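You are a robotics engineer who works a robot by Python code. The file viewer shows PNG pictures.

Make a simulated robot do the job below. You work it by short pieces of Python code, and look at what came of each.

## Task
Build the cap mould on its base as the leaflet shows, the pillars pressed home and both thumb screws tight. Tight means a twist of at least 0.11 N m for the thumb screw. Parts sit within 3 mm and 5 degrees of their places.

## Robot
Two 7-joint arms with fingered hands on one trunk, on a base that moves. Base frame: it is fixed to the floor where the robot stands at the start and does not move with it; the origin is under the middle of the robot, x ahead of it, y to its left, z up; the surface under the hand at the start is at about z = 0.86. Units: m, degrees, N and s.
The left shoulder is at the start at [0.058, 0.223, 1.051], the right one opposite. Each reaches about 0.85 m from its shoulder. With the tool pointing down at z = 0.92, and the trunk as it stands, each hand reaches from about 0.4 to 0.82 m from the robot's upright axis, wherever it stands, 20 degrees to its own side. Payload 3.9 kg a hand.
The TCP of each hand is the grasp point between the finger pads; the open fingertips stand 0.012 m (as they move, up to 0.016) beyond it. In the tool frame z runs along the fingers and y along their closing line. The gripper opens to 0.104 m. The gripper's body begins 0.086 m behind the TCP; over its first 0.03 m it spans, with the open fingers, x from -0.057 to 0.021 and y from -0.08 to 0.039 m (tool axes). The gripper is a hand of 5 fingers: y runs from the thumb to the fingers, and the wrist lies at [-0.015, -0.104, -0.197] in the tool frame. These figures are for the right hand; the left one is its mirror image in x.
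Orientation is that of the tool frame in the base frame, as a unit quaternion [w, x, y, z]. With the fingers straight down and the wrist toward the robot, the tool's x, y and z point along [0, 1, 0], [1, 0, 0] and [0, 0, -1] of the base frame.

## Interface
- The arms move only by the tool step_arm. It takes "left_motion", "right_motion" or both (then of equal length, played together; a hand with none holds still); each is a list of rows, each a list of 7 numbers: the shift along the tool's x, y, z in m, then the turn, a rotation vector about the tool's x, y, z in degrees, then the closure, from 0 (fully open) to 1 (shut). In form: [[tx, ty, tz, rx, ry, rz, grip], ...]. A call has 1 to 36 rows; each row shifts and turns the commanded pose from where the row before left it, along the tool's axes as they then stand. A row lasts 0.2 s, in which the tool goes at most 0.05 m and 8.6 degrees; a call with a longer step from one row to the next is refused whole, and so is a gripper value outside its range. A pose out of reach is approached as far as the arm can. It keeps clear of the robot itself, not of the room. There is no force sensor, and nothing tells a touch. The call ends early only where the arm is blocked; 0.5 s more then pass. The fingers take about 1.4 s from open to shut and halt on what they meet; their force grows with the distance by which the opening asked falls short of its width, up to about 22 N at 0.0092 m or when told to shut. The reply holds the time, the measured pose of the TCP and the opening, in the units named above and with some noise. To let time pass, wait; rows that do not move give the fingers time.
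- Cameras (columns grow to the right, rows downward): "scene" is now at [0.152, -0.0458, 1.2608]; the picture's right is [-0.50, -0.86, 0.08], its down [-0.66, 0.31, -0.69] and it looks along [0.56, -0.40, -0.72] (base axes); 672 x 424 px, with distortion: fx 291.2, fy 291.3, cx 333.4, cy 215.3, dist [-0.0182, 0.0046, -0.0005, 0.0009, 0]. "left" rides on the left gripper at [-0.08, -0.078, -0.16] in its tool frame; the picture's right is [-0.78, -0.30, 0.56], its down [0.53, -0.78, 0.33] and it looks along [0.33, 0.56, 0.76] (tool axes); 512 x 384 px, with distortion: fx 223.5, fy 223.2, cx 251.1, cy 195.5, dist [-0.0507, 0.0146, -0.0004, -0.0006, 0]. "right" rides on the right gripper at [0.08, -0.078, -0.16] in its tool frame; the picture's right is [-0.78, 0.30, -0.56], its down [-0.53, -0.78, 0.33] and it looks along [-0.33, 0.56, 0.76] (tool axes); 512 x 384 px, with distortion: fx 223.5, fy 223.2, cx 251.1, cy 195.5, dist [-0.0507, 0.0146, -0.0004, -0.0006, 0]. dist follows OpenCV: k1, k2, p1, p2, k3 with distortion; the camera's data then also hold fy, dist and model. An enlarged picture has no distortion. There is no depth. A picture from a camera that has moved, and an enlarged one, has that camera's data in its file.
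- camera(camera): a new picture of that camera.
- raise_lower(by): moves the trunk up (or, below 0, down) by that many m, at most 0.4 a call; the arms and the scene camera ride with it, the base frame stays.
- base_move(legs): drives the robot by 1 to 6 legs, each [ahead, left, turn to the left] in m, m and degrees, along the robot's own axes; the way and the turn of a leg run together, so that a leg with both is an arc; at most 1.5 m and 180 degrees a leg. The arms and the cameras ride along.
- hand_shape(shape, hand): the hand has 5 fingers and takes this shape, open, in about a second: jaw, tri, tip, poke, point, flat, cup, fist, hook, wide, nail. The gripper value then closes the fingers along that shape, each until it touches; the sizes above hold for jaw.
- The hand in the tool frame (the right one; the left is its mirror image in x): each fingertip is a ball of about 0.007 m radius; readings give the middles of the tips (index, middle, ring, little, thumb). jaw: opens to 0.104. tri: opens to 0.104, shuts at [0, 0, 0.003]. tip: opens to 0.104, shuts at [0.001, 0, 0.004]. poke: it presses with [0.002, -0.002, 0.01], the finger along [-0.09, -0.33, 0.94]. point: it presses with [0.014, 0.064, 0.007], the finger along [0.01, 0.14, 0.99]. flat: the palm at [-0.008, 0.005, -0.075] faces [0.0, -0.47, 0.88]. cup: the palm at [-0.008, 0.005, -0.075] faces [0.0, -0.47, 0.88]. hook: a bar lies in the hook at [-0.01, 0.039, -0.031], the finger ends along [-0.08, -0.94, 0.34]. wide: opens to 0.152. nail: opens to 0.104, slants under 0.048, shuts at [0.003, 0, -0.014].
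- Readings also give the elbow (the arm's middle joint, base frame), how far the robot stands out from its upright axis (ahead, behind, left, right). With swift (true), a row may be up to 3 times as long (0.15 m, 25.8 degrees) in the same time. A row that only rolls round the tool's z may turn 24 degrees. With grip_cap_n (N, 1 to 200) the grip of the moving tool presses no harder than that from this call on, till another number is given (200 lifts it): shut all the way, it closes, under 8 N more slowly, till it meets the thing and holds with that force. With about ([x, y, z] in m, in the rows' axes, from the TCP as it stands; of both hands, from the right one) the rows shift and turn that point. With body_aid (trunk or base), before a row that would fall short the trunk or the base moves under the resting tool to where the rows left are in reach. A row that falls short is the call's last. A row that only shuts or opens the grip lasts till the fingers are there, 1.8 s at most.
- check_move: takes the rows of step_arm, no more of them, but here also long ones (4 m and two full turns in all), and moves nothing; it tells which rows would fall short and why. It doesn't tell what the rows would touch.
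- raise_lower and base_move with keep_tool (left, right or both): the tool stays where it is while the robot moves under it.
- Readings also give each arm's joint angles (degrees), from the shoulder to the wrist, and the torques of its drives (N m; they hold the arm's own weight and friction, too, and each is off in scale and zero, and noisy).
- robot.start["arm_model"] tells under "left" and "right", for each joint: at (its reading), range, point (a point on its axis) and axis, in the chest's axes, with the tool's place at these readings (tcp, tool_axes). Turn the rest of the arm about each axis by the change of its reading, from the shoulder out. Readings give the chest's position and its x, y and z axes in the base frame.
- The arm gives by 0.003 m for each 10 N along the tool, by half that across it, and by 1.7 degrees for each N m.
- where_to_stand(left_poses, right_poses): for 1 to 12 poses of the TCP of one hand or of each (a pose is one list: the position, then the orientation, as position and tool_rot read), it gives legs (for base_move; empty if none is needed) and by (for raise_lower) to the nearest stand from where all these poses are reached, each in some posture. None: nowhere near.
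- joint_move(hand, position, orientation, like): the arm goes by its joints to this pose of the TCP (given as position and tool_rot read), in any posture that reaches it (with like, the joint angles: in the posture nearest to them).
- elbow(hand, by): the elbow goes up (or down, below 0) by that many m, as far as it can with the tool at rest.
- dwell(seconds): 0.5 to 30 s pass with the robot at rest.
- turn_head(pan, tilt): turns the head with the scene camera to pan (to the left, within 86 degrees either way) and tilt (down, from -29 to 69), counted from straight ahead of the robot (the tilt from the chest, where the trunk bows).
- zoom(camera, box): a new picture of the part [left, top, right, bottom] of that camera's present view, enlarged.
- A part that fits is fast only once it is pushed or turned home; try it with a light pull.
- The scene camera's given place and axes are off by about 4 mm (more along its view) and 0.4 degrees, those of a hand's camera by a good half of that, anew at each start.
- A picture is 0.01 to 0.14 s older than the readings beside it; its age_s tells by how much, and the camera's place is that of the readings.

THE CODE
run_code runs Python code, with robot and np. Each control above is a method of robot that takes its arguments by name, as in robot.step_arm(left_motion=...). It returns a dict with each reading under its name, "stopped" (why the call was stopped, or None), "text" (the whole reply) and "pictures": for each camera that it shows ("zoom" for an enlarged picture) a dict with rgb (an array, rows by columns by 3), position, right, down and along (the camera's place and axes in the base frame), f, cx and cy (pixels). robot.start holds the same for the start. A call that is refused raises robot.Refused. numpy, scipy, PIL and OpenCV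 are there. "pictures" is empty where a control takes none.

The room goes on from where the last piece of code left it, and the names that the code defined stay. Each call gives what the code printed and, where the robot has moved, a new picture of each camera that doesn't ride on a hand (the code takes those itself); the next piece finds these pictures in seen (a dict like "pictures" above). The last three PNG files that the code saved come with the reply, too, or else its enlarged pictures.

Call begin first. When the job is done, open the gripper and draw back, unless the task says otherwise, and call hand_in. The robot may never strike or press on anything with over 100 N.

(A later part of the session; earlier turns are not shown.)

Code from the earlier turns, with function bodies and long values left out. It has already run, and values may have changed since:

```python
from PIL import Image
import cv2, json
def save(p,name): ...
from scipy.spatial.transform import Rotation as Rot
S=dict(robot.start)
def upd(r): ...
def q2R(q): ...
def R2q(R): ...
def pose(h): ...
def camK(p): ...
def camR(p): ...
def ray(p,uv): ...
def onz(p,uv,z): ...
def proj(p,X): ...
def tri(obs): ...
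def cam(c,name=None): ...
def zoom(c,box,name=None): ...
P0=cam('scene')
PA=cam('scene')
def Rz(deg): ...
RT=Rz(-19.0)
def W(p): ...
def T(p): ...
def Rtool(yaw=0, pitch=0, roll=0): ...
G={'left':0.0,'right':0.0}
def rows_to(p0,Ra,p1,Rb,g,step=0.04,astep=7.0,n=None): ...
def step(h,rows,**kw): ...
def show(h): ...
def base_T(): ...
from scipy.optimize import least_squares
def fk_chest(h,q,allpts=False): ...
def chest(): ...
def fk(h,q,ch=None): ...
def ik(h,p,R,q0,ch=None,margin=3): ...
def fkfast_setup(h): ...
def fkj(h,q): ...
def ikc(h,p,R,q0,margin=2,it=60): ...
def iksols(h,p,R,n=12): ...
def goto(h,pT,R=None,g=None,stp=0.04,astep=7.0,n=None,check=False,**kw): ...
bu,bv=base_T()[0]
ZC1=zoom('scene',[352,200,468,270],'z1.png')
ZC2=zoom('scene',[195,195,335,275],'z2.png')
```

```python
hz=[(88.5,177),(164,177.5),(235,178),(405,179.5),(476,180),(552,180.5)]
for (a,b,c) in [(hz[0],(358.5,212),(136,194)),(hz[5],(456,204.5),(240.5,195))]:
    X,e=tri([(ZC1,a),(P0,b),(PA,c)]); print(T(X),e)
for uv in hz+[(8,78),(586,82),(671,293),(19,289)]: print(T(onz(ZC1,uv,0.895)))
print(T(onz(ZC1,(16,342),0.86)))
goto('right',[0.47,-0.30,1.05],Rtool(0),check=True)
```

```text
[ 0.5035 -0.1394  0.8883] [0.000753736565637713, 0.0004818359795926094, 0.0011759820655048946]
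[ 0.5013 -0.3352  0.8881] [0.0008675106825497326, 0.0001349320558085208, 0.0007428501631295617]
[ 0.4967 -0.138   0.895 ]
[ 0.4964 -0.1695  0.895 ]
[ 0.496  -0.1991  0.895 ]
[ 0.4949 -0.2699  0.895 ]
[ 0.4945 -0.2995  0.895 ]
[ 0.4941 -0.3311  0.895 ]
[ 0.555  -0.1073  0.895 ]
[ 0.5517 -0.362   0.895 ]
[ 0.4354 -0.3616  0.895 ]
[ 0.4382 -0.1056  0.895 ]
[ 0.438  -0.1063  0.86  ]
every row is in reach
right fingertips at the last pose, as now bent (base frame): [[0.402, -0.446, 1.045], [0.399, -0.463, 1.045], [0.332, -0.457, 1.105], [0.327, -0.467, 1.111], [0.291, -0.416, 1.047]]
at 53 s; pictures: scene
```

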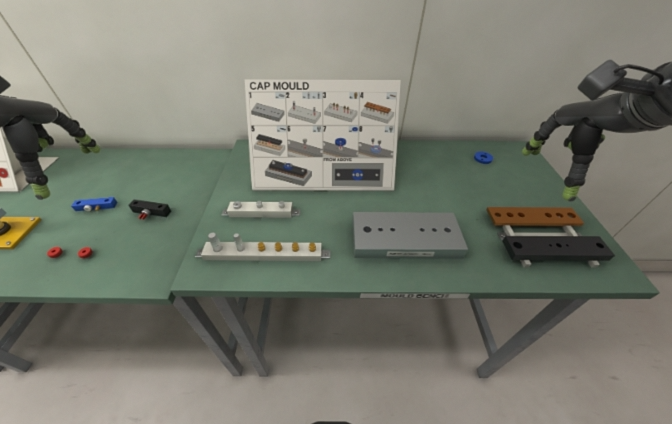

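```python
goto('right',[0.50,-0.32,1.0],Rtool(0)); show('right')
p=cam('right','z1.png')
```

```text
right T [ 0.5004 -0.317   0.9972] yaw,pitch,roll [-0.22 -0.07 -0.09] gap 0.0981 q [71.5, 52.6, -66.6, 100.4, -126.3, 73.2, -133.8] t 54.8
at 55 s; pictures: scene, z1.png
```

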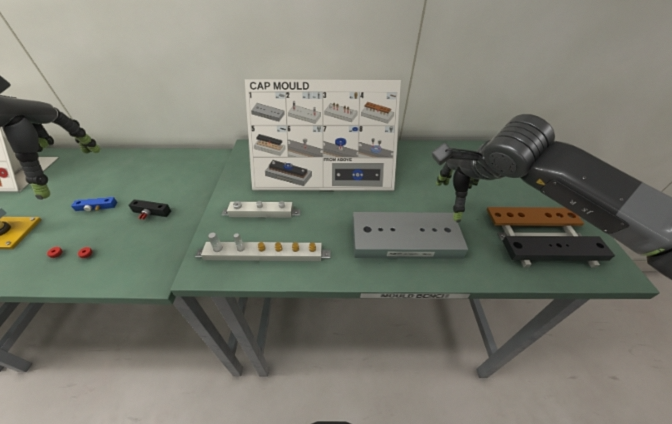

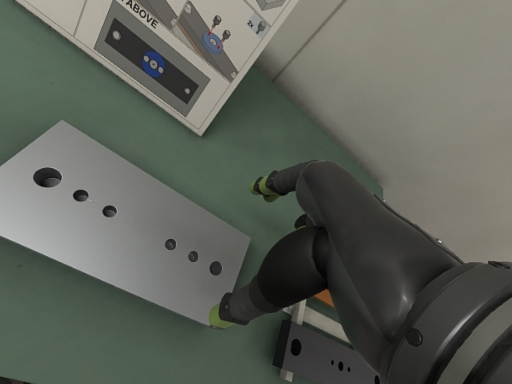

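```python
from scipy import ndimage as ndi
def projT(p,XT):
    XT=np.asarray(XT,float); sh=XT.shape[:-1]
    Xc=((XT.reshape(-1,3)@RT.T)-np.array(p['position']))@camR(p).T
    K,d=camK(p); x=Xc[:,0]/Xc[:,2];y=Xc[:,1]/Xc[:,2];r2=x*x+y*y
    k=1+d[0]*r2+d[1]*r2*r2+d[4]*r2**3
    xd=x*k+2*d[2]*x*y+d[3]*(r2+2*x*x); yd=y*k+d[2]*(r2+2*y*y)+2*d[3]*x*y
    return np.stack([K[0,0]*xd+K[0,2],K[1,1]*yd+K[1,2]],-1).reshape(sh+(2,))
def ortho(p,c,half,res=0.0002,half_u=None):
    hu=half_u or half
    nv=int(round(2*half/res));nu=int(round(2*hu/res))
    vv,uu=np.meshgrid(c[1]+half-(np.arange(nv)+.5)*res,c[0]+hu-(np.arange(nu)+.5)*res)
    uv=projT(p,np.stack([uu,vv,np.full_like(uu,c[2])],-1)).astype(np.float32)
    return cv2.remap(np.asarray(p['rgb']).astype(np.uint8),uv[...,0],uv[...,1],cv2.INTER_CUBIC)
def zoom_at(c,XT,half_m,name=None,p=None):
    p=p or cam(c); uv=projT(p,XT); d=(W(XT)-p['position'])@camR(p)[2]
    H,Wd=p['rgb'].shape[:2]; hh=max(p['f']*half_m/d,H/12); hw=hh*Wd/H
    x0=np.clip(uv[0]-hw,0,max(0,Wd-2*hw));y0=np.clip(uv[1]-hh,0,max(0,H-2*hh))
    return zoom(c,[x0,y0,min(Wd,x0+2*hw),min(H,y0+2*hh)],name)
def sample(p,XT):
    uv=projT(p,XT); im=np.asarray(p['rgb']).astype(np.float32)
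    return np.stack([ndi.map_coordinates(im[...,k],[uv[...,1],uv[...,0]],order=1,mode='nearest') for k in range(3)],-1)
def fitcircle(p,c,r,win=0.003,sign=1,ang=None,fixr=False,iters=3):
    # sign +1: darker inside, -1: brighter inside, 0: any colour edge
    c=np.array(c,float); ang=np.radians(np.arange(0,360,5.) if ang is None else np.array(ang,float))
    D=np.stack([np.cos(ang),np.sin(ang),0*ang],-1)
    for it in range(iters):
        rr=np.arange(max(r-win,0.0005),r+win,0.00005)
        im=sample(p,c+D[:,None,:]*rr[None,:,None])
        gr=ndi.gaussian_filter1d(im,3,axis=1,order=1)
        g=np.linalg.norm(gr,axis=-1) if sign==0 else sign*gr.mean(-1)
        k=g.argmax(1); pts=c[:2]+D[:,:2]*rr[k][:,None]
        r0=r
        f=lambda x:(np.linalg.norm(pts-x[:2],axis=1)-(r0 if fixr else x[2]))*1000
        s=least_squares(f,[c[0],c[1],r],loss='cauchy',f_scale=0.15,x_scale=1e-3)
        c[:2]=s.x[:2]; r=r0 if fixr else s.x[2]; win=max(win*0.6,0.001)
    return c,r,float(np.median(np.abs(s.fun)))
def mosaic(ims,name,cols=None):
    ims=[np.asarray(i['rgb'] if isinstance(i,dict) else i).astype(np.uint8) for i in ims]
    h=max(i.shape[0] for i in ims);w=max(i.shape[1] for i in ims);cols=cols or len(ims);rows=-(-len(ims)//cols)
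    M=np.zeros((rows*h,cols*w,3),np.uint8)
    for k,i in enumerate(ims): M[(k//cols)*h:(k//cols)*h+i.shape[0],(k%cols)*w:(k%cols)*w+i.shape[1]]=i
    Image.fromarray(M).save(name)
for k in range(3):
    step('right',[[0,0,0,0,0,0,0]]); show('right')
for k in range(3):
    goto('right',[0.50,-0.32,1.0],Rtool(0)); show('right')
p=cam('right'); z=zoom_at('right',[0.502,-0.237,0.889],0.1,p=p)
mosaic([ortho(z,[0.502,-0.237,0.889],0.14,0.0003,0.07),ortho(ZC1,[0.502,-0.237,0.889],0.14,0.0003,0.07)],'z1.png',1)
```

```text
right T [ 0.5009 -0.3174  0.9982] yaw,pitch,roll [-0.22 -0.07 -0.09] gap 0.0981 q [71.6, 52.7, -66.5, 100.6, -126.2, 73.3, -133.8] t 55.7
right T [ 0.5009 -0.3174  0.9983] yaw,pitch,roll [-0.22 -0.07 -0.09] gap 0.0981 q [71.6, 52.7, -66.5, 100.6, -126.2, 73.3, -133.8] t 55.9
right T [ 0.5009 -0.3174  0.9983] yaw,pitch,roll [-0.22 -0.07 -0.09] gap 0.0981 q [71.6, 52.7, -66.5, 100.6, -126.2, 73.3, -133.8] t 56.2
right T [ 0.4996 -0.3209  0.9981] yaw,pitch,roll [ 0.29 -0.09  0.07] gap 0.0981 q [71.6, 53.3, -66.3, 100.8, -125.6, 73.0, -134.6] t 56.8
right T [ 0.5002 -0.3195  1.0028] yaw,pitch,roll [-0.22 -0.23 -0.12] gap 0.0981 q [72.0, 53.1, -66.3, 100.9, -125.7, 73.7, -134.1] t 57.5
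right T [ 0.4993 -0.3216  1.0001] yaw,pitch,roll [0.2  0.23 0.12] gap 0.0981 q [71.5, 53.5, -66.2, 100.8, -125.7, 72.6, -134.5] t 58.3
at 58 s; pictures: scene, z1.png
```

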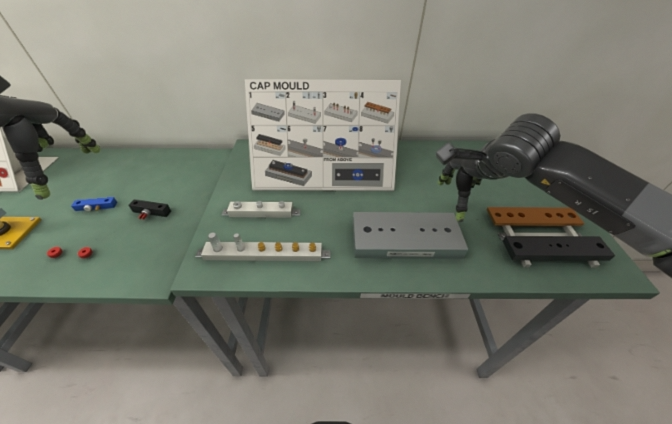

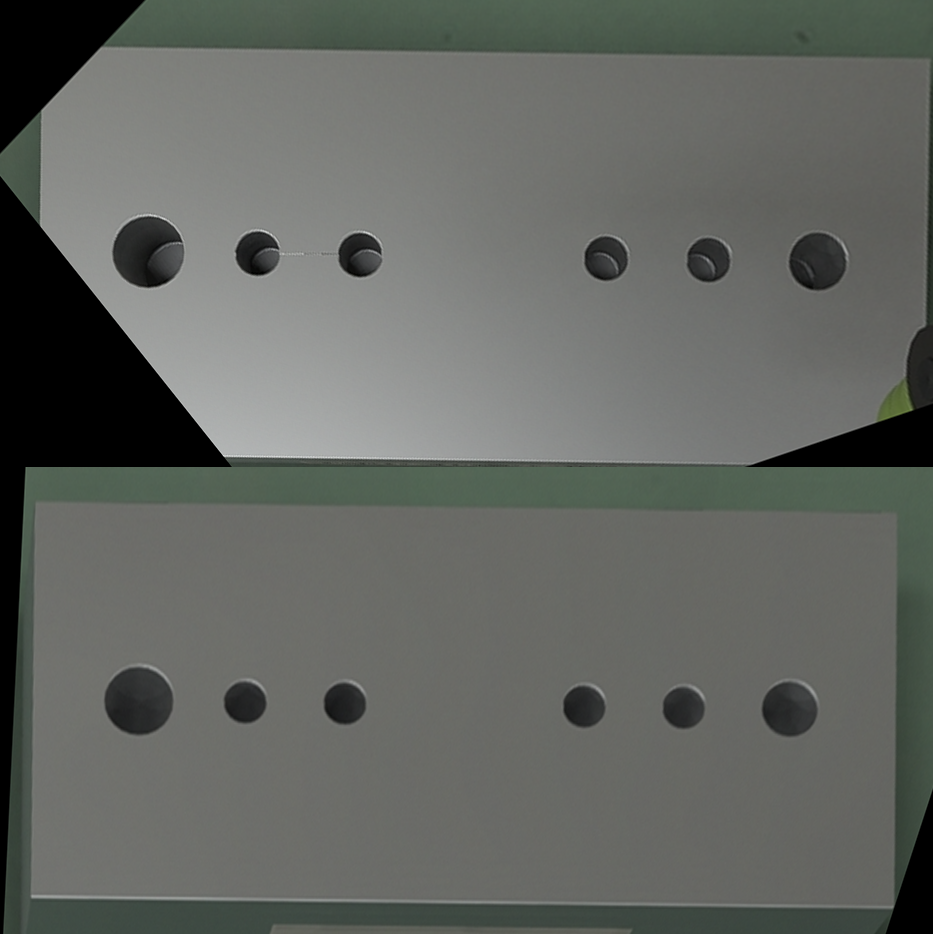

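```python
def rel(h,dT,g=None,n=1,hold=0,**kw):
    p0,Ra=pose(h); d=Ra.T@W(dT)/n; g=G[h] if g is None else g
    return step(h,[[float(x) for x in d]+[0,0,0,float(g)]]*n+[[0,0,0,0,0,0,float(g)]]*hold,**kw)
for ax in range(3):
    out=[]
    for s in [1]*6+[-1]*6:
        d=np.zeros(3);d[ax]=0.0005*s
        rel('right',d); out.append(T(pose('right')[0])*1000)
    print(ax);print(np.round(np.array(out).T,1))
print(S['clock'],S['chest position'])
```

```text
0
[[ 499.3  499.1  500.9  501.   501.9  502.   501.2  501.   499.3  499.5  499.4  499.3]
 [-321.2 -321.1 -319.7 -319.6 -321.6 -321.7 -321.8 -321.7 -320.7 -320.7 -320.8 -320.7]
 [1000.3 1000.2 1000.5 1000.6 1000.6 1000.7 1001.3 1001.2 1001.3 1000.2 1000.2 1000.2]]
1
[[ 499.8  499.8  498.   497.   497.   498.9  498.9  498.8  498.2  498.3  498.4  499.2]
 [-319.5 -319.5 -319.6 -319.  -319.  -318.  -318.1 -318.5 -319.1 -319.3 -319.2 -322.5]
 [ 999.4  999.4  999.4  999.8  999.9  999.5  999.5  999.6  998.1 1000.1 1000.2 1000. ]]
2
[[ 499.2  499.   498.7  499.3  499.3  499.3  499.3  499.3  496.8  499.7  499.2  499.1]
 [-322.5 -320.1 -320.4 -322.1 -322.1 -322.1 -322.1 -322.1 -321.7 -322.6 -321.7 -321.7]
 [ 999.9 1001.2 1001.3 1003.3 1003.4 1003.4 1003.4 1003.3 1002.5 1002.5 1001.1 1001. ]]
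72.1 [-0.0857, -0.0265, 1.2133]
at 72 s; pictures: scene
```

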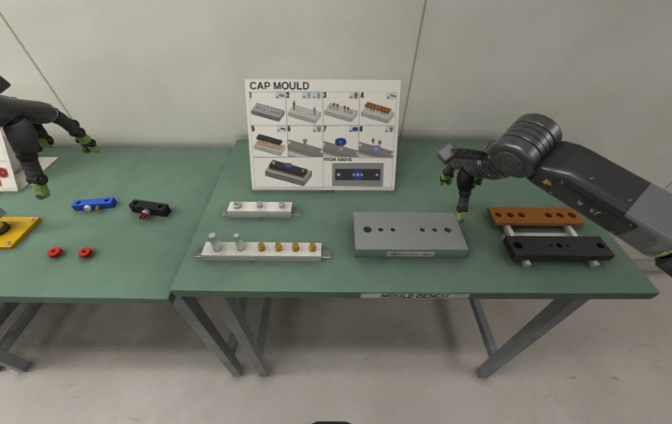

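```python
H0=np.array([[0.4967,-0.1414],[0.496,-0.1742],[0.4958,-0.205],[0.4946,-0.2787],[0.4943,-0.3097],[0.4935,-0.3424]])
HR=[0.0105,0.0065,0.0065,0.0065,0.0065,0.0085]
def holes(p,H,z,win=0.003):
    return [fitcircle(p,[h[0],h[1],z],r,win) for h,r in zip(H,HR)]
for k in range(10):
    rel('right',[0.0005*(1 if k<5 else -1),0.0005*(1 if k<5 else -1),0])
    z=zoom_at('right',[0.498,-0.237,0.889],0.1)
    hs=holes(z,H0,0.889)
    C=np.array([h[0] for h in hs])
    print(np.round(T(pose('right')[0])*1000,1),np.round(T(z['position'])*1000,1),np.round(C[:,:2].mean(0)*1000,2),np.round(projT(z,hs[2][0]),1),np.round([z['cx'],z['cy']],1),np.round(np.array([h[1] for h in hs])*1000,2))
```

```text
[ 497.4 -321.3 1000.4] [ 419.6 -240.  1160.4] [ 494.6  -241.54] [200.6 163.5] [500.4 135.3] [10.74  6.62  6.6   6.56  6.58  8.56]
[ 499.7 -320.  1000.3] [ 420.5 -239.9 1158.7] [ 494.38 -242.93] [203.  165.2] [500.1 135.4] [10.68  6.61  6.57  6.55  6.57  8.58]
[ 499.7 -319.9 1000.1] [ 420.4 -239.7 1158.6] [ 494.29 -242.84] [202.6 165.2] [499.7 135.5] [10.68  6.61  6.57  6.58  6.55  8.55]
[ 501.4 -318.5 1000.4] [ 421.2 -238.3 1158.6] [ 494.2  -242.21] [201.6 164.8] [496.9 132.5] [10.7   6.63  6.59  6.56  6.54  8.54]
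[ 501.4 -318.6 1000.4] [ 421.3 -238.3 1158.6] [ 494.23 -242.13] [201.4 164.7] [497.1 132.4] [10.71  6.61  6.61  6.56  6.55  8.55]
[ 501.4 -318.6 1000.4] [ 421.3 -238.4 1158.6] [ 494.13 -242.23] [201.5 164.9] [497.2 132.5] [10.69  6.62  6.61  6.56  6.54  8.54]
[ 499.4 -320.1 1000.5] [ 420.8 -239.3 1159.2] [ 494.22 -242.3 ] [201.4 164.8] [499.7 134.2] [10.71  6.6   6.62  6.56  6.55  8.57]
[ 499.5 -320.2 1000.4] [ 420.9 -239.4 1159.1] [ 494.19 -242.29] [201.4 164.9] [499.7 134.3] [10.7   6.6   6.62  6.56  6.55  8.57]
[ 499.5 -320.7 1000.9] [ 419.3 -240.8 1160.1] [ 493.99 -242.79] [201.9 165.5] [501.7 137.3] [10.76  6.63  6.6   6.58  6.6   8.59]
[ 499.3 -321.2 1000.9] [ 419.1 -241.2 1160.2] [ 493.86 -242.81] [201.8 165.7] [502.1 138.1] [10.74  6.62  6.61  6.6   6.58  8.6 ]
at 76 s; pictures: scene, 141_zoom.png, 144_zoom.png, 147_zoom.png
```

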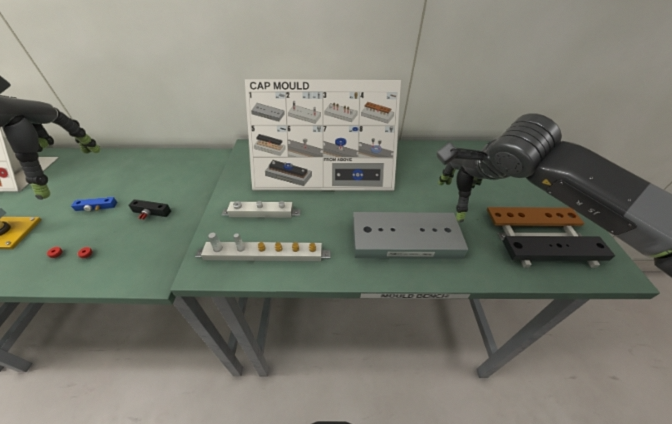

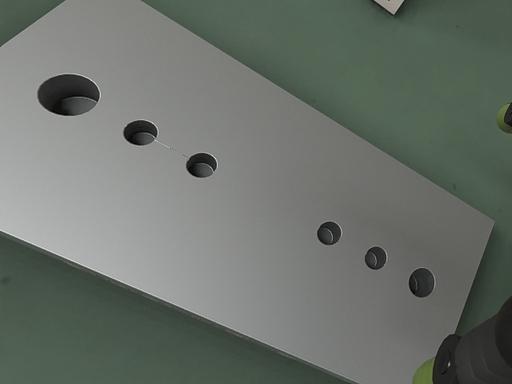

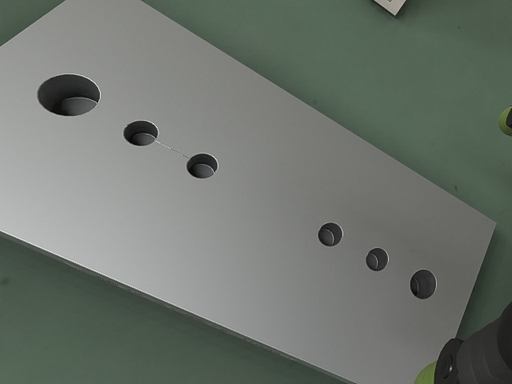

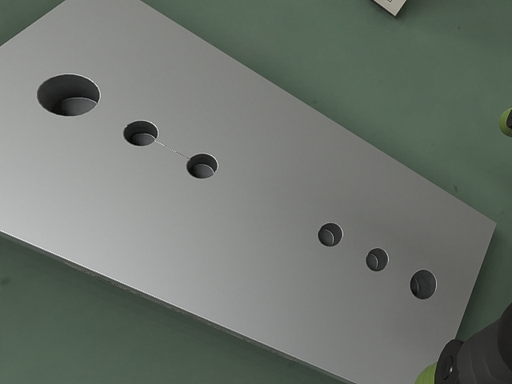

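```python
CAL=[]
def grab(h,XT,half):
    upd(robot.dwell(seconds=0.5))
    p=cam(h); z=zoom_at(h,XT,half,p=p); return dict(p=p,z=z,pose=pose(h),h=h)
poses=[([0.52,-0.31,0.96],0,0),([0.50,-0.27,1.04],0,0),([0.47,-0.27,0.99],-35,0),([0.50,-0.24,0.96],-35,0),([0.55,-0.30,0.99],25,0),([0.56,-0.27,0.97],50,0),([0.56,-0.23,1.0],80,0),([0.56,-0.26,0.95],80,0),([0.53,-0.30,0.99],30,25),([0.52,-0.3,0.95],0,25)]
for pt,yw,pi in poses:
    r=goto('right',pt,Rtool(yw,pi)); show('right')
    if r['stopped']: break
    CAL.append(grab('right',[0.498,-0.237,0.893],0.1))
mosaic([cv2.resize(c['z']['rgb'],(320,240)) for c in CAL],'z1.png',4)
```

```text
right T [ 0.5203 -0.3086  0.9598] yaw,pitch,roll [-0.12 -0.04 -0.25] gap 0.0981 q [68.8, 49.1, -68.4, 95.4, -130.1, 68.8, -133.6] t 77.0
right T [ 0.4996 -0.2713  1.041 ] yaw,pitch,roll [0.2  0.13 0.19] gap 0.0981 q [76.6, 47.2, -65.8, 102.1, -125.4, 80.8, -130.0] t 78.7
right T [ 0.4687 -0.2703  0.9918] yaw,pitch,roll [-35.25  -0.11   0.04] gap 0.0981 q [74.2, 40.8, -72.2, 105.8, -138.1, 102.0, -90.1] t 80.9
right T [ 0.5001 -0.2425  0.9601] yaw,pitch,roll [-35.36  -0.18  -0.18] gap 0.0981 q [73.0, 33.9, -74.9, 96.6, -141.4, 98.0, -89.9] t 82.2
right T [ 0.5517 -0.299   0.9919] yaw,pitch,roll [25.16  0.14 -0.33] gap 0.0981 q [76.6, 46.7, -71.1, 82.0, -106.4, 59.9, -171.4] t 85.1
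right T [ 0.5519 -0.2975  0.9919] yaw,pitch,roll [26.7   0.23 -0.26] gap 0.0981 q [82.9, 47.6, -81.1, 81.5, -101.0, 55.1, -172.1] t 86.2
right T [ 0.5519 -0.2972  0.9912] yaw,pitch,roll [27.03  0.05 -0.41] gap 0.0981 q [86.3, 47.7, -86.5, 81.3, -98.0, 52.7, -172.3] t 87.2
right T [ 0.5512 -0.2979  0.9905] yaw,pitch,roll [27.76 -0.02 -0.32] gap 0.0981 q [95.0, 47.4, -100.3, 81.1, -90.9, 46.3, -172.6] t 88.4
right T [ 0.5307 -0.3     0.9898] yaw,pitch,roll [29.63 25.04  0.05] gap 0.0981 q [84.8, 62.6, -96.9, 98.3, -113.9, 17.1, -158.5] t 90.2
right T [ 0.5198 -0.2993  0.953 ] yaw,pitch,roll [ 2.69 24.79  0.34] gap 0.0981 q [34.6, 46.2, -38.2, 108.9, -163.4, 56.1, -133.8] t 92.6
at 93 s; pictures: scene, z1.png
```

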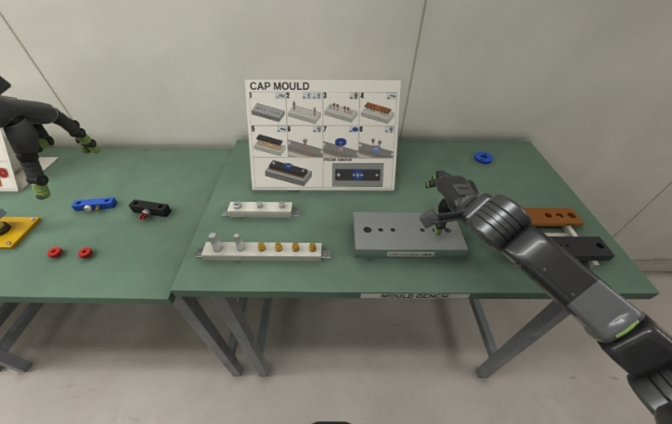

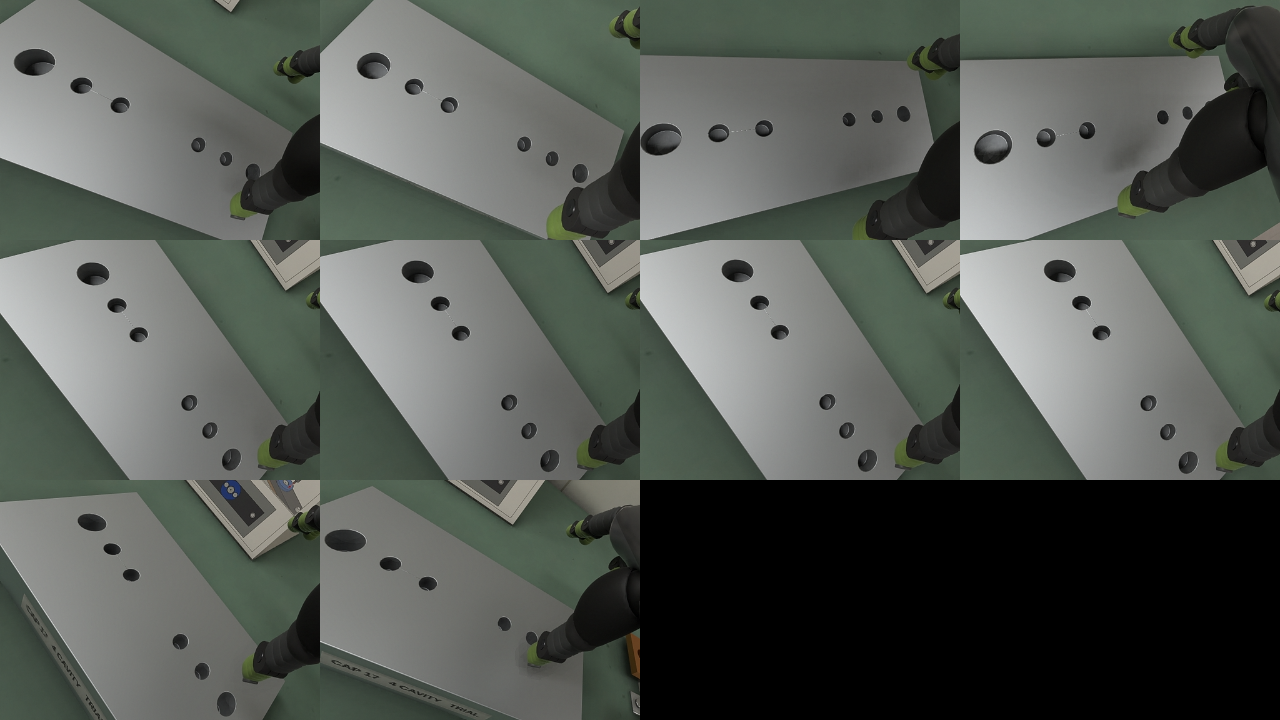

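```python
print(S['text'][:600])
goto('right',[0.40,-0.40,1.12],Rtool(0,10)); show('right')
c,C=chest(); pt=W([0.42,-0.40,1.12]); Rr=Rtool(0,0)
q,ok=ikc('right',C.T@(pt-c),C.T@Rr,[70,55,-60,105,55,-75,45]); print(q,ok)
r=upd(robot.joint_move(hand='right',position=[float(x) for x in pt],orientation=R2q(Rr),like=[float(x) for x in q])); show('right'); print(r['text'][:300])
```

```text
clock: 93.1
left_position: [0.4992, 0.2147, 1.1514]
left_tool_rot: [0.002, 0.816, 0.578, -0.003]
left_finger_gap: 0.1021
left_shape: tri
left_fingertips: [[-0.0092, 0.0586, 0.0027], [0.0095, 0.0593, 0.0035], [0.0248, -0.0063, -0.0553], [0.036, -0.0081, -0.0612], [-0.0001, -0.059, 0.0018]]
left_joint angles: [89.3, 79.7, -62.4, 105.1, 81.2, -81.3, 24.5]
left_joint torques: [10.13, 0.71, 5.6, -0.15, -0.36, 0.89, -0.07]
left_elbow: [0.1995, 0.4465, 1.2226]
right_position: [0.3942, -0.4519, 0.9531]
right_tool_rot: [0.17, 0.781, 0.587, 0.132]
right_finger_gap: 0.0981
right_shape: tri
right_fingerti
right T [ 0.399  -0.3998  1.1207] yaw,pitch,roll [-0.03 10.31 -0.16] gap 0.0981 q [49.4, 71.9, -23.7, 123.1, -117.5, 82.3, -141.2] t 95.3
[ 77.166   69.2851 -53.116  110.1877  71.0864 -84.5717  36.0449] True
right T [ 0.4207 -0.3998  1.12  ] yaw,pitch,roll [ 0.2 -0.   0. ] gap 0.0981 q [78.9, 69.7, -54.4, 110.8, 71.7, -84.7, 36.6] t 101.5
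clock: 101.5
left_position: [0.4983, 0.214, 1.1518]
left_tool_rot: [0.002, 0.816, 0.578, -0.002]
left_finger_gap: 0.1021
left_shape: tri
left_fingertips: [[-0.0092, 0.0586, 0.0027], [0.0095, 0.0593, 0.0035], [0.0248, -0.0063, -0.0553], [0.036, -0.0081, -0.0612], [-0.0001, -0.059, 0.0018]]
left_joint
at 102 s; pictures: scene
```

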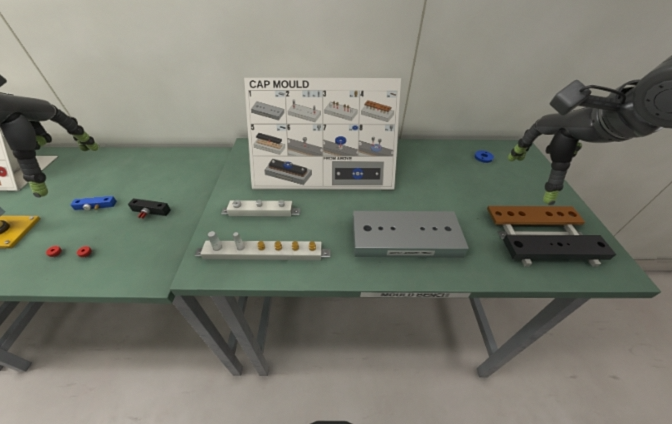

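```python
def go(h,pT,R=None,g=None,**kw):
    r=goto(h,pT,R,g,**kw)
    p,Rm=pose(h); e=np.linalg.norm(T(p)-pT); a=0 if R is None else np.degrees(np.linalg.norm(Rot.from_matrix(Rm.T@R).as_rotvec()))
    if e>0.006 or a>2.5 or r['stopped']:
        print('SHORT',round(e,4),round(a,1),[l for l in r['text'].split('\n') if ':' not in l[:28] or 'allow' in l]); show(h); raise RuntimeError('short')
    return r
poses=[([0.52,-0.30,1.0],0,0),([0.56,-0.27,0.99],45,0),([0.57,-0.23,1.0],80,0),([0.57,-0.25,0.95],80,0),([0.56,-0.23,1.02],110,0),([0.56,-0.27,0.97],70,20),([0.53,-0.30,0.96],20,0)]
for pt,yw,pi in poses:
    go('right',pt,Rtool(yw,pi)); show('right')
    CAL.append(grab('right',[0.498,-0.237,0.893],0.1))
mosaic([cv2.resize(c['z']['rgb'],(320,240)) for c in CAL[10:]],'z1.png',4)
```

```text
right T [ 0.5192 -0.3014  0.999 ] yaw,pitch,roll [-0.12 -0.07 -0.09] gap 0.0981 q [70.7, 47.7, -63.0, 96.4, 51.9, -75.8, 44.3] t 103.0
right T [ 0.5582 -0.2673  0.9879] yaw,pitch,roll [45.15 -0.16  0.04] gap 0.0981 q [71.7, 38.7, -60.1, 71.5, 82.1, -66.2, -20.0] t 106.0
right T [ 0.5707 -0.2312  1.0014] yaw,pitch,roll [79.71 -0.    0.  ] gap 0.0981 q [78.9, 22.7, -57.1, 41.9, 95.1, -84.0, -65.5] t 108.0
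right T [ 0.5681 -0.2491  0.9505] yaw,pitch,roll [80.18 -0.03  0.11] gap 0.0981 q [74.5, 22.9, -56.3, 38.7, 94.3, -81.8, -71.6] t 109.6
SHORT 0.0266 11.2 ['right hand out of reach, approached as far as the arm can: row 4 (row 4: the arm is stretched; short by 0.013 m and 5.0 degrees)', "right joints allow a turn about the tool's z of: [200.0, 0.0]", 'trunk travel left (down, up): [-0.326, 0.065]']
right T [ 0.5636 -0.2366  0.9945] yaw,pitch,roll [98.79  0.24 -0.09] gap 0.0981 q [85.3, 11.2, -56.7, 14.2, 94.6, -96.5, -95.5] t 112.1
Traceback (most recent call last):
  File "code23", line 10, in <module>
    go('right',pt,Rtool(yw,pi)); show('right')
    ~~^^^^^^^^^^^^^^^^^^^^^^^^^
  File "code23", line 6, in go
    print('SHORT',round(e,4),round(a,1),[l for l in r['text'].split('\n') if ':' not in l[:28] or 'allow' in l]); show(h); raise RuntimeError('short')
                                                                                                                           ^^^^^^^^^^^^^^^^^^^^^^^^^^^
RuntimeError: short
at 112 s; pictures: scene, 200_zoom.png, 204_zoom.png, 208_zoom.png
```

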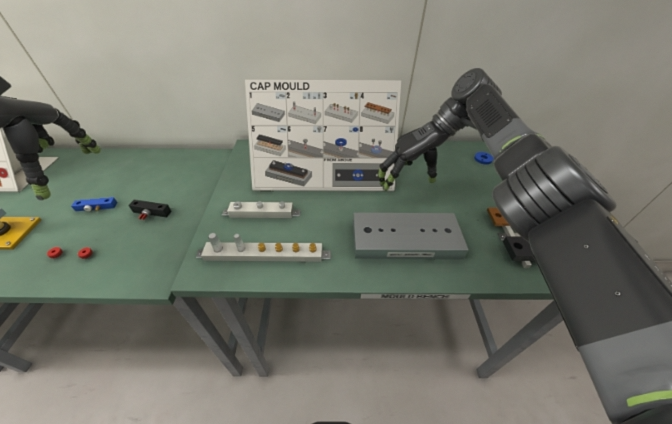

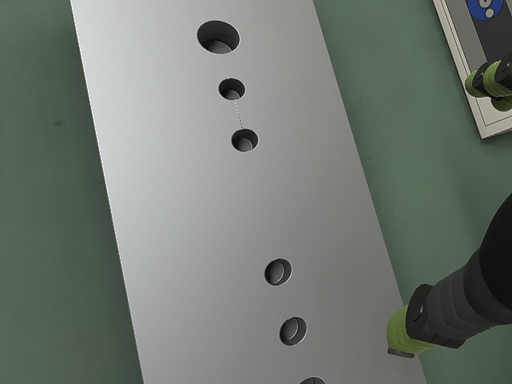

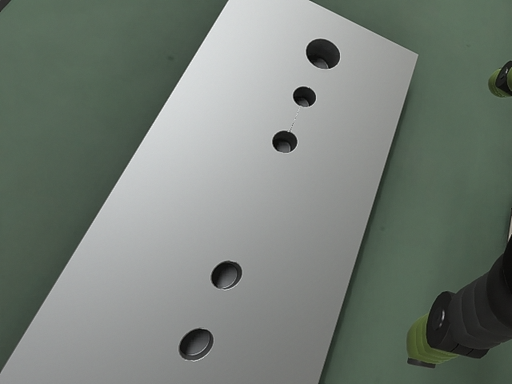

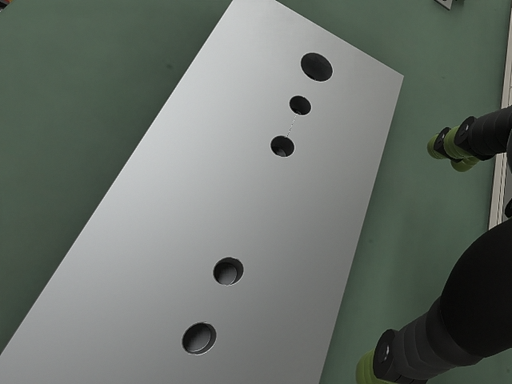

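```python
CAL.append(grab('right',[0.498,-0.237,0.893],0.1))
go('right',[0.48,-0.36,1.03],Rtool(20)); show('right')
CAL.append(grab('right',[0.498,-0.237,0.893],0.1))
def corr(p,x):
    q=dict(p); Rc=camR(p); Rn=Rot.from_rotvec(np.radians(x[3:6])).as_matrix()@Rc
    q['position']=np.array(p['position'])+Rc.T@(np.array(x[:3])*1e-3); q['right'],q['down'],q['along']=Rn; return q
def findholes(z,H,zt,HR=HR,win=0.004):
    out={}
    for i,(h,r) in enumerate(zip(H,HR)):
        uv=projT(z,[h[0],h[1],zt]); Hh,Ww=z['rgb'].shape[:2]
        if not(15<uv[0]<Ww-15 and 15<uv[1]<Hh-15): continue
        # coarse: template search
        res=0.0004; o=ortho(z,[h[0],h[1],zt],r+0.012,res).astype(np.float32).mean(-1)
        n=int((r+0.003)/res); yy,xx=np.mgrid[-n:n+1,-n:n+1]; t=(np.hypot(xx,yy)*res>r).astype(np.float32)
        m=cv2.matchTemplate(o,t,cv2.TM_CCOEFF_NORMED); k=np.unravel_index(m.argmax(),m.shape)
        if m.max()<0.6: continue
        c=[h[0]-(k[0]+n+.5-o.shape[0]/2)*res,h[1]-(k[1]+n+.5-o.shape[1]/2)*res,zt]
        c,rr,e=fitcircle(z,c,r,0.0015)
        if e<0.12 and abs(rr-r)<0.0008: out[i]=(projT(z,c),rr,c)
    return out
H1=H0+np.array([0.002,0.002])
OBS=[findholes(c['z'],H1,0.893) for c in CAL]
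print([len(o) for o in OBS])
def ba(CAL,OBS,X0,x0=np.zeros(6),fixX=False):
    nv=len(CAL)
    def f(x):
        X=X0 if fixX else X0+x[6:24].reshape(6,3)*1e-3; out=[]
        for k,(c,o) in enumerate(zip(CAL,OBS)):
            e=x[24+6*k:30+6*k]; q=corr(c['z'],x[:6]+e)
            for i,v in o.items():
                d=np.linalg.norm(W(X[i])-q['position']); out+=list((projT(q,X[i])-v[0])*d/q['f']*1000/0.1)
            out+=list(e[:3]/0.4)+list(e[3:]/0.12)
        out+=list(x[:3]/2.5)+list(x[3:6]/0.3)+list(x[6:24]/30)
        return np.array(out)
    s=least_squares(f,np.r_[x0,np.zeros(18+6*nv)],loss='soft_l1')
    cov=np.linalg.inv(s.jac.T@s.jac)
    return s.x[:6],X0+s.x[6:24].reshape(6,3)*1e-3,s.x[24:].reshape(nv,6),np.sqrt(np.diag(cov))[:9],np.sqrt(np.mean(s.fun**2))
xr,XH,E,sd,rms=ba(CAL,OBS,np.c_[H1,np.full(6,0.893)])
print(xr,sd,rms);print(XH*1000);print(np.round(E,2)); print(np.linalg.norm(np.diff(XH,axis=0),axis=1))
```

```text
right T [ 0.4794 -0.3591  1.0285] yaw,pitch,roll [19.89  0.16 -0.16] gap 0.0981 q [68.4, 60.7, -57.0, 98.8, 72.1, -68.3, 14.2] t 115.6
[6, 6, 5, 5, 6, 6, 6, 6, 6, 5, 6, 5, 5, 5, 5, 6]
[ 0.7873 -4.3073  1.9958  0.0339  0.1703  0.09  ] [0.8968 0.8405 1.204  0.1621 0.1374 0.2135 0.4819 0.5273 1.3826] 0.6010890302966325
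[[ 497.5713 -143.3943  896.4141]
 [ 497.2774 -175.2835  896.3012]
 [ 496.9816 -205.2101  896.2071]
 [ 496.2315 -277.0554  896.155 ]
 [ 495.9131 -306.9827  896.1119]
 [ 495.5346 -338.8501  896.2349]]
[[ 1.24  0.15 -0.77  0.03 -0.02  0.06]
 [-0.18  0.15  0.17  0.04  0.05  0.02]
 [-0.24  0.03  0.19  0.01  0.11 -0.02]
 [-0.14 -0.21 -1.14 -0.02  0.03 -0.05]
 [-0.26 -0.36  0.43 -0.13 -0.   -0.02]
 [-0.18 -0.04  0.12 -0.05  0.06  0.03]
 [ 0.81  0.09 -0.45  0.05 -0.07  0.04]
 [-0.32 -0.01  0.3   0.01  0.03 -0.06]
 [ 0.4  -0.39 -0.09 -0.23 -0.05  0.03]
 [ 1.92  0.12 -0.28  0.11 -0.14 -0.  ]
 [ 0.02 -0.23  0.47 -0.09 -0.12 -0.09]
 [-0.04  0.08  0.3   0.03 -0.04 -0.  ]
 [-0.69  0.01  0.75  0.01  0.07 -0.03]
 [-0.18 -0.01  0.06 -0.01  0.07  0.03]
 [ 0.57  0.04 -0.62  0.02 -0.16  0.  ]
 [-0.06  0.43 -0.23  0.12  0.25  0.07]]
[0.0319 0.0299 0.0718 0.0299 0.0319]
at 116 s; pictures: scene, 213_zoom.png, 217_zoom.png
```

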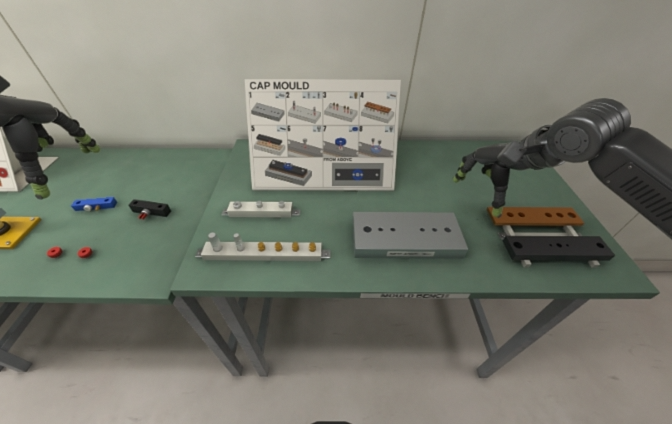

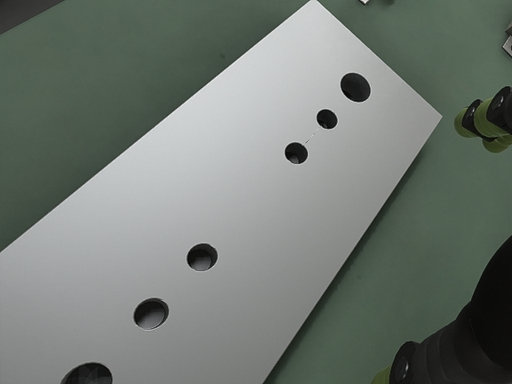

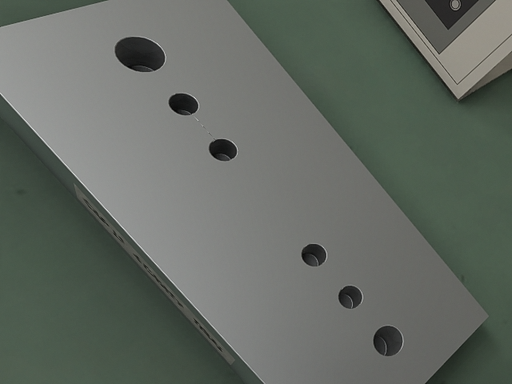

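```python
SH=np.array([0.098,0.066,0.036,-0.036,-0.066,-0.098])
def pattern(b): return np.array([b[0],b[1],b[2]])+SH[:,None]*(Rz(b[3])@np.array([0,1,0.]))
def ba2(CAL,OBS,b0,prior=(2.5,0.3),fixb=False,sig=(0.5,0.1)):
    nv=len(CAL)
    def f(x):
        X=pattern(b0+(0 if fixb else 1)*x[6:10]*[1e-3,1e-3,1e-3,1]); out=[]
        for k,(c,o) in enumerate(zip(CAL,OBS)):
            e=x[10+6*k:16+6*k]; q=corr(c['z'],x[:6]+e)
            for i,v in o.items():
                d=np.linalg.norm(W(X[i])-q['position']); out+=list((projT(q,X[i])-v[0])*d/q['f']*1000/0.1)
            out+=list(e[:3]/sig[0])+list(e[3:]/sig[1])
        out+=list(x[:3]/prior[0])+list(x[3:6]/prior[1])+list(x[6:10]/30)
        return np.array(out)
    s=least_squares(f,np.zeros(10+6*nv),loss='soft_l1')
    cov=np.linalg.inv(s.jac.T@s.jac)
    return s.x[:6],b0+(0 if fixb else 1)*s.x[6:10]*[1e-3,1e-3,1e-3,1],s.x[10:].reshape(nv,6),np.sqrt(np.diag(cov))[:10],np.sqrt(np.mean(s.fun**2))
xr,BASE,E,sd,rms=ba2(CAL,OBS,np.array([0.4966,-0.2411,0.896,-0.6]))
print(xr,BASE*[1e3,1e3,1e3,1],sd,rms,E.std(0))
XC={'right':xr,'left':np.zeros(6),'scene':np.zeros(6)}
XH=pattern(BASE)
print([np.round(fitcircle(corr(CAL[15]['z'],xr+E[15]),XH[i],HR[i],0.0015)[1]*2000,2) for i in range(6)])
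go('right',[0.44,-0.36,1.06],Rtool(0))
upd(robot.base_move(legs=[[0.0,0.33,0]])); print(base_T()); upd(robot.dwell(seconds=0.5)); show('right')
```

```text
[ 0.8142 -4.4823  1.9045  0.0645  0.2117  0.218 ] [ 496.5345 -241.2667  895.6734   -0.4993] [0.8557 0.6943 1.013  0.1463 0.1151 0.1628 0.325  0.3933 1.3176 0.2213] 0.5628584795261103 [0.7376 0.3398 0.5111 0.0592 0.0657 0.036 ]
[np.float64(20.8), np.float64(12.8), np.float64(12.83), np.float64(12.74), np.float64(12.78), np.float64(16.72)]
(array([-0.0451,  0.2754]), -0.3000000000000007)
right T [ 0.4421 -0.0289  1.0592] yaw,pitch,roll [-0.12  0.16  0.03] gap 0.0981 q [70.6, 64.0, -56.1, 112.0, 61.9, -80.3, 42.9] t 121.2
at 121 s; pictures: scene
```

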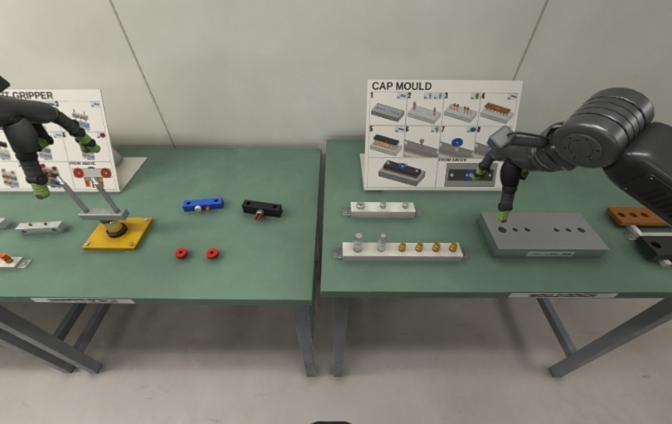

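```python
def hz(h,XT,half,name=None):
    p=cam(h); z=zoom_at(h,XT,half,p=p,name=name); return corr(z,XC[h])
RV=[]
for pt,yw,pi in [([0.47,-0.03,0.99],0,0),([0.46,0.05,0.99],-35,15),([0.47,0.13,0.99],0,0),([0.46,0.16,1.0],-35,20),([0.51,0.10,1.0],50,0)]:
    go('right',pt,Rtool(yw,pi)); upd(robot.dwell(seconds=0.5)); show('right')
    RV.append(dict(a=hz('right',[0.445,0.19,0.905],0.05),b=hz('right',[0.445,0.055,0.89],0.06),c=hz('right',[0.59,0.14,0.89],0.07)))
mosaic([v['a'] for v in RV],'z1.png',3);mosaic([v['b'] for v in RV],'z2.png',3);mosaic([v['c'] for v in RV],'z3.png',3)
```

```text
right T [ 0.4703 -0.0318  0.9905] yaw,pitch,roll [-0.12  0.16  0.03] gap 0.0981 q [63.6, 61.0, -59.0, 105.8, 55.0, -71.3, 42.1] t 123.0
right T [0.4605 0.0516 0.9881] yaw,pitch,roll [-34.76  15.05  -0.21] gap 0.0981 q [62.9, 40.2, -67.0, 115.3, 18.5, -108.0, 88.3] t 125.3
right T [0.4695 0.1289 0.9911] yaw,pitch,roll [0.04 0.16 0.03] gap 0.0981 q [67.1, 38.9, -63.1, 108.5, 43.0, -87.2, 58.9] t 127.9
right T [0.4594 0.159  1.0019] yaw,pitch,roll [-35.11  19.89  -0.27] gap 0.0981 q [80.2, 23.4, -89.1, 108.8, 26.7, -114.8, 107.5] t 130.7
right T [0.512  0.1019 0.9995] yaw,pitch,roll [50.08  0.3   0.17] gap 0.0981 q [85.7, 45.5, -85.2, 85.6, 94.2, -54.2, -13.0] t 134.4
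at 134 s; pictures: scene, z1.png, z2.png, z3.png
```

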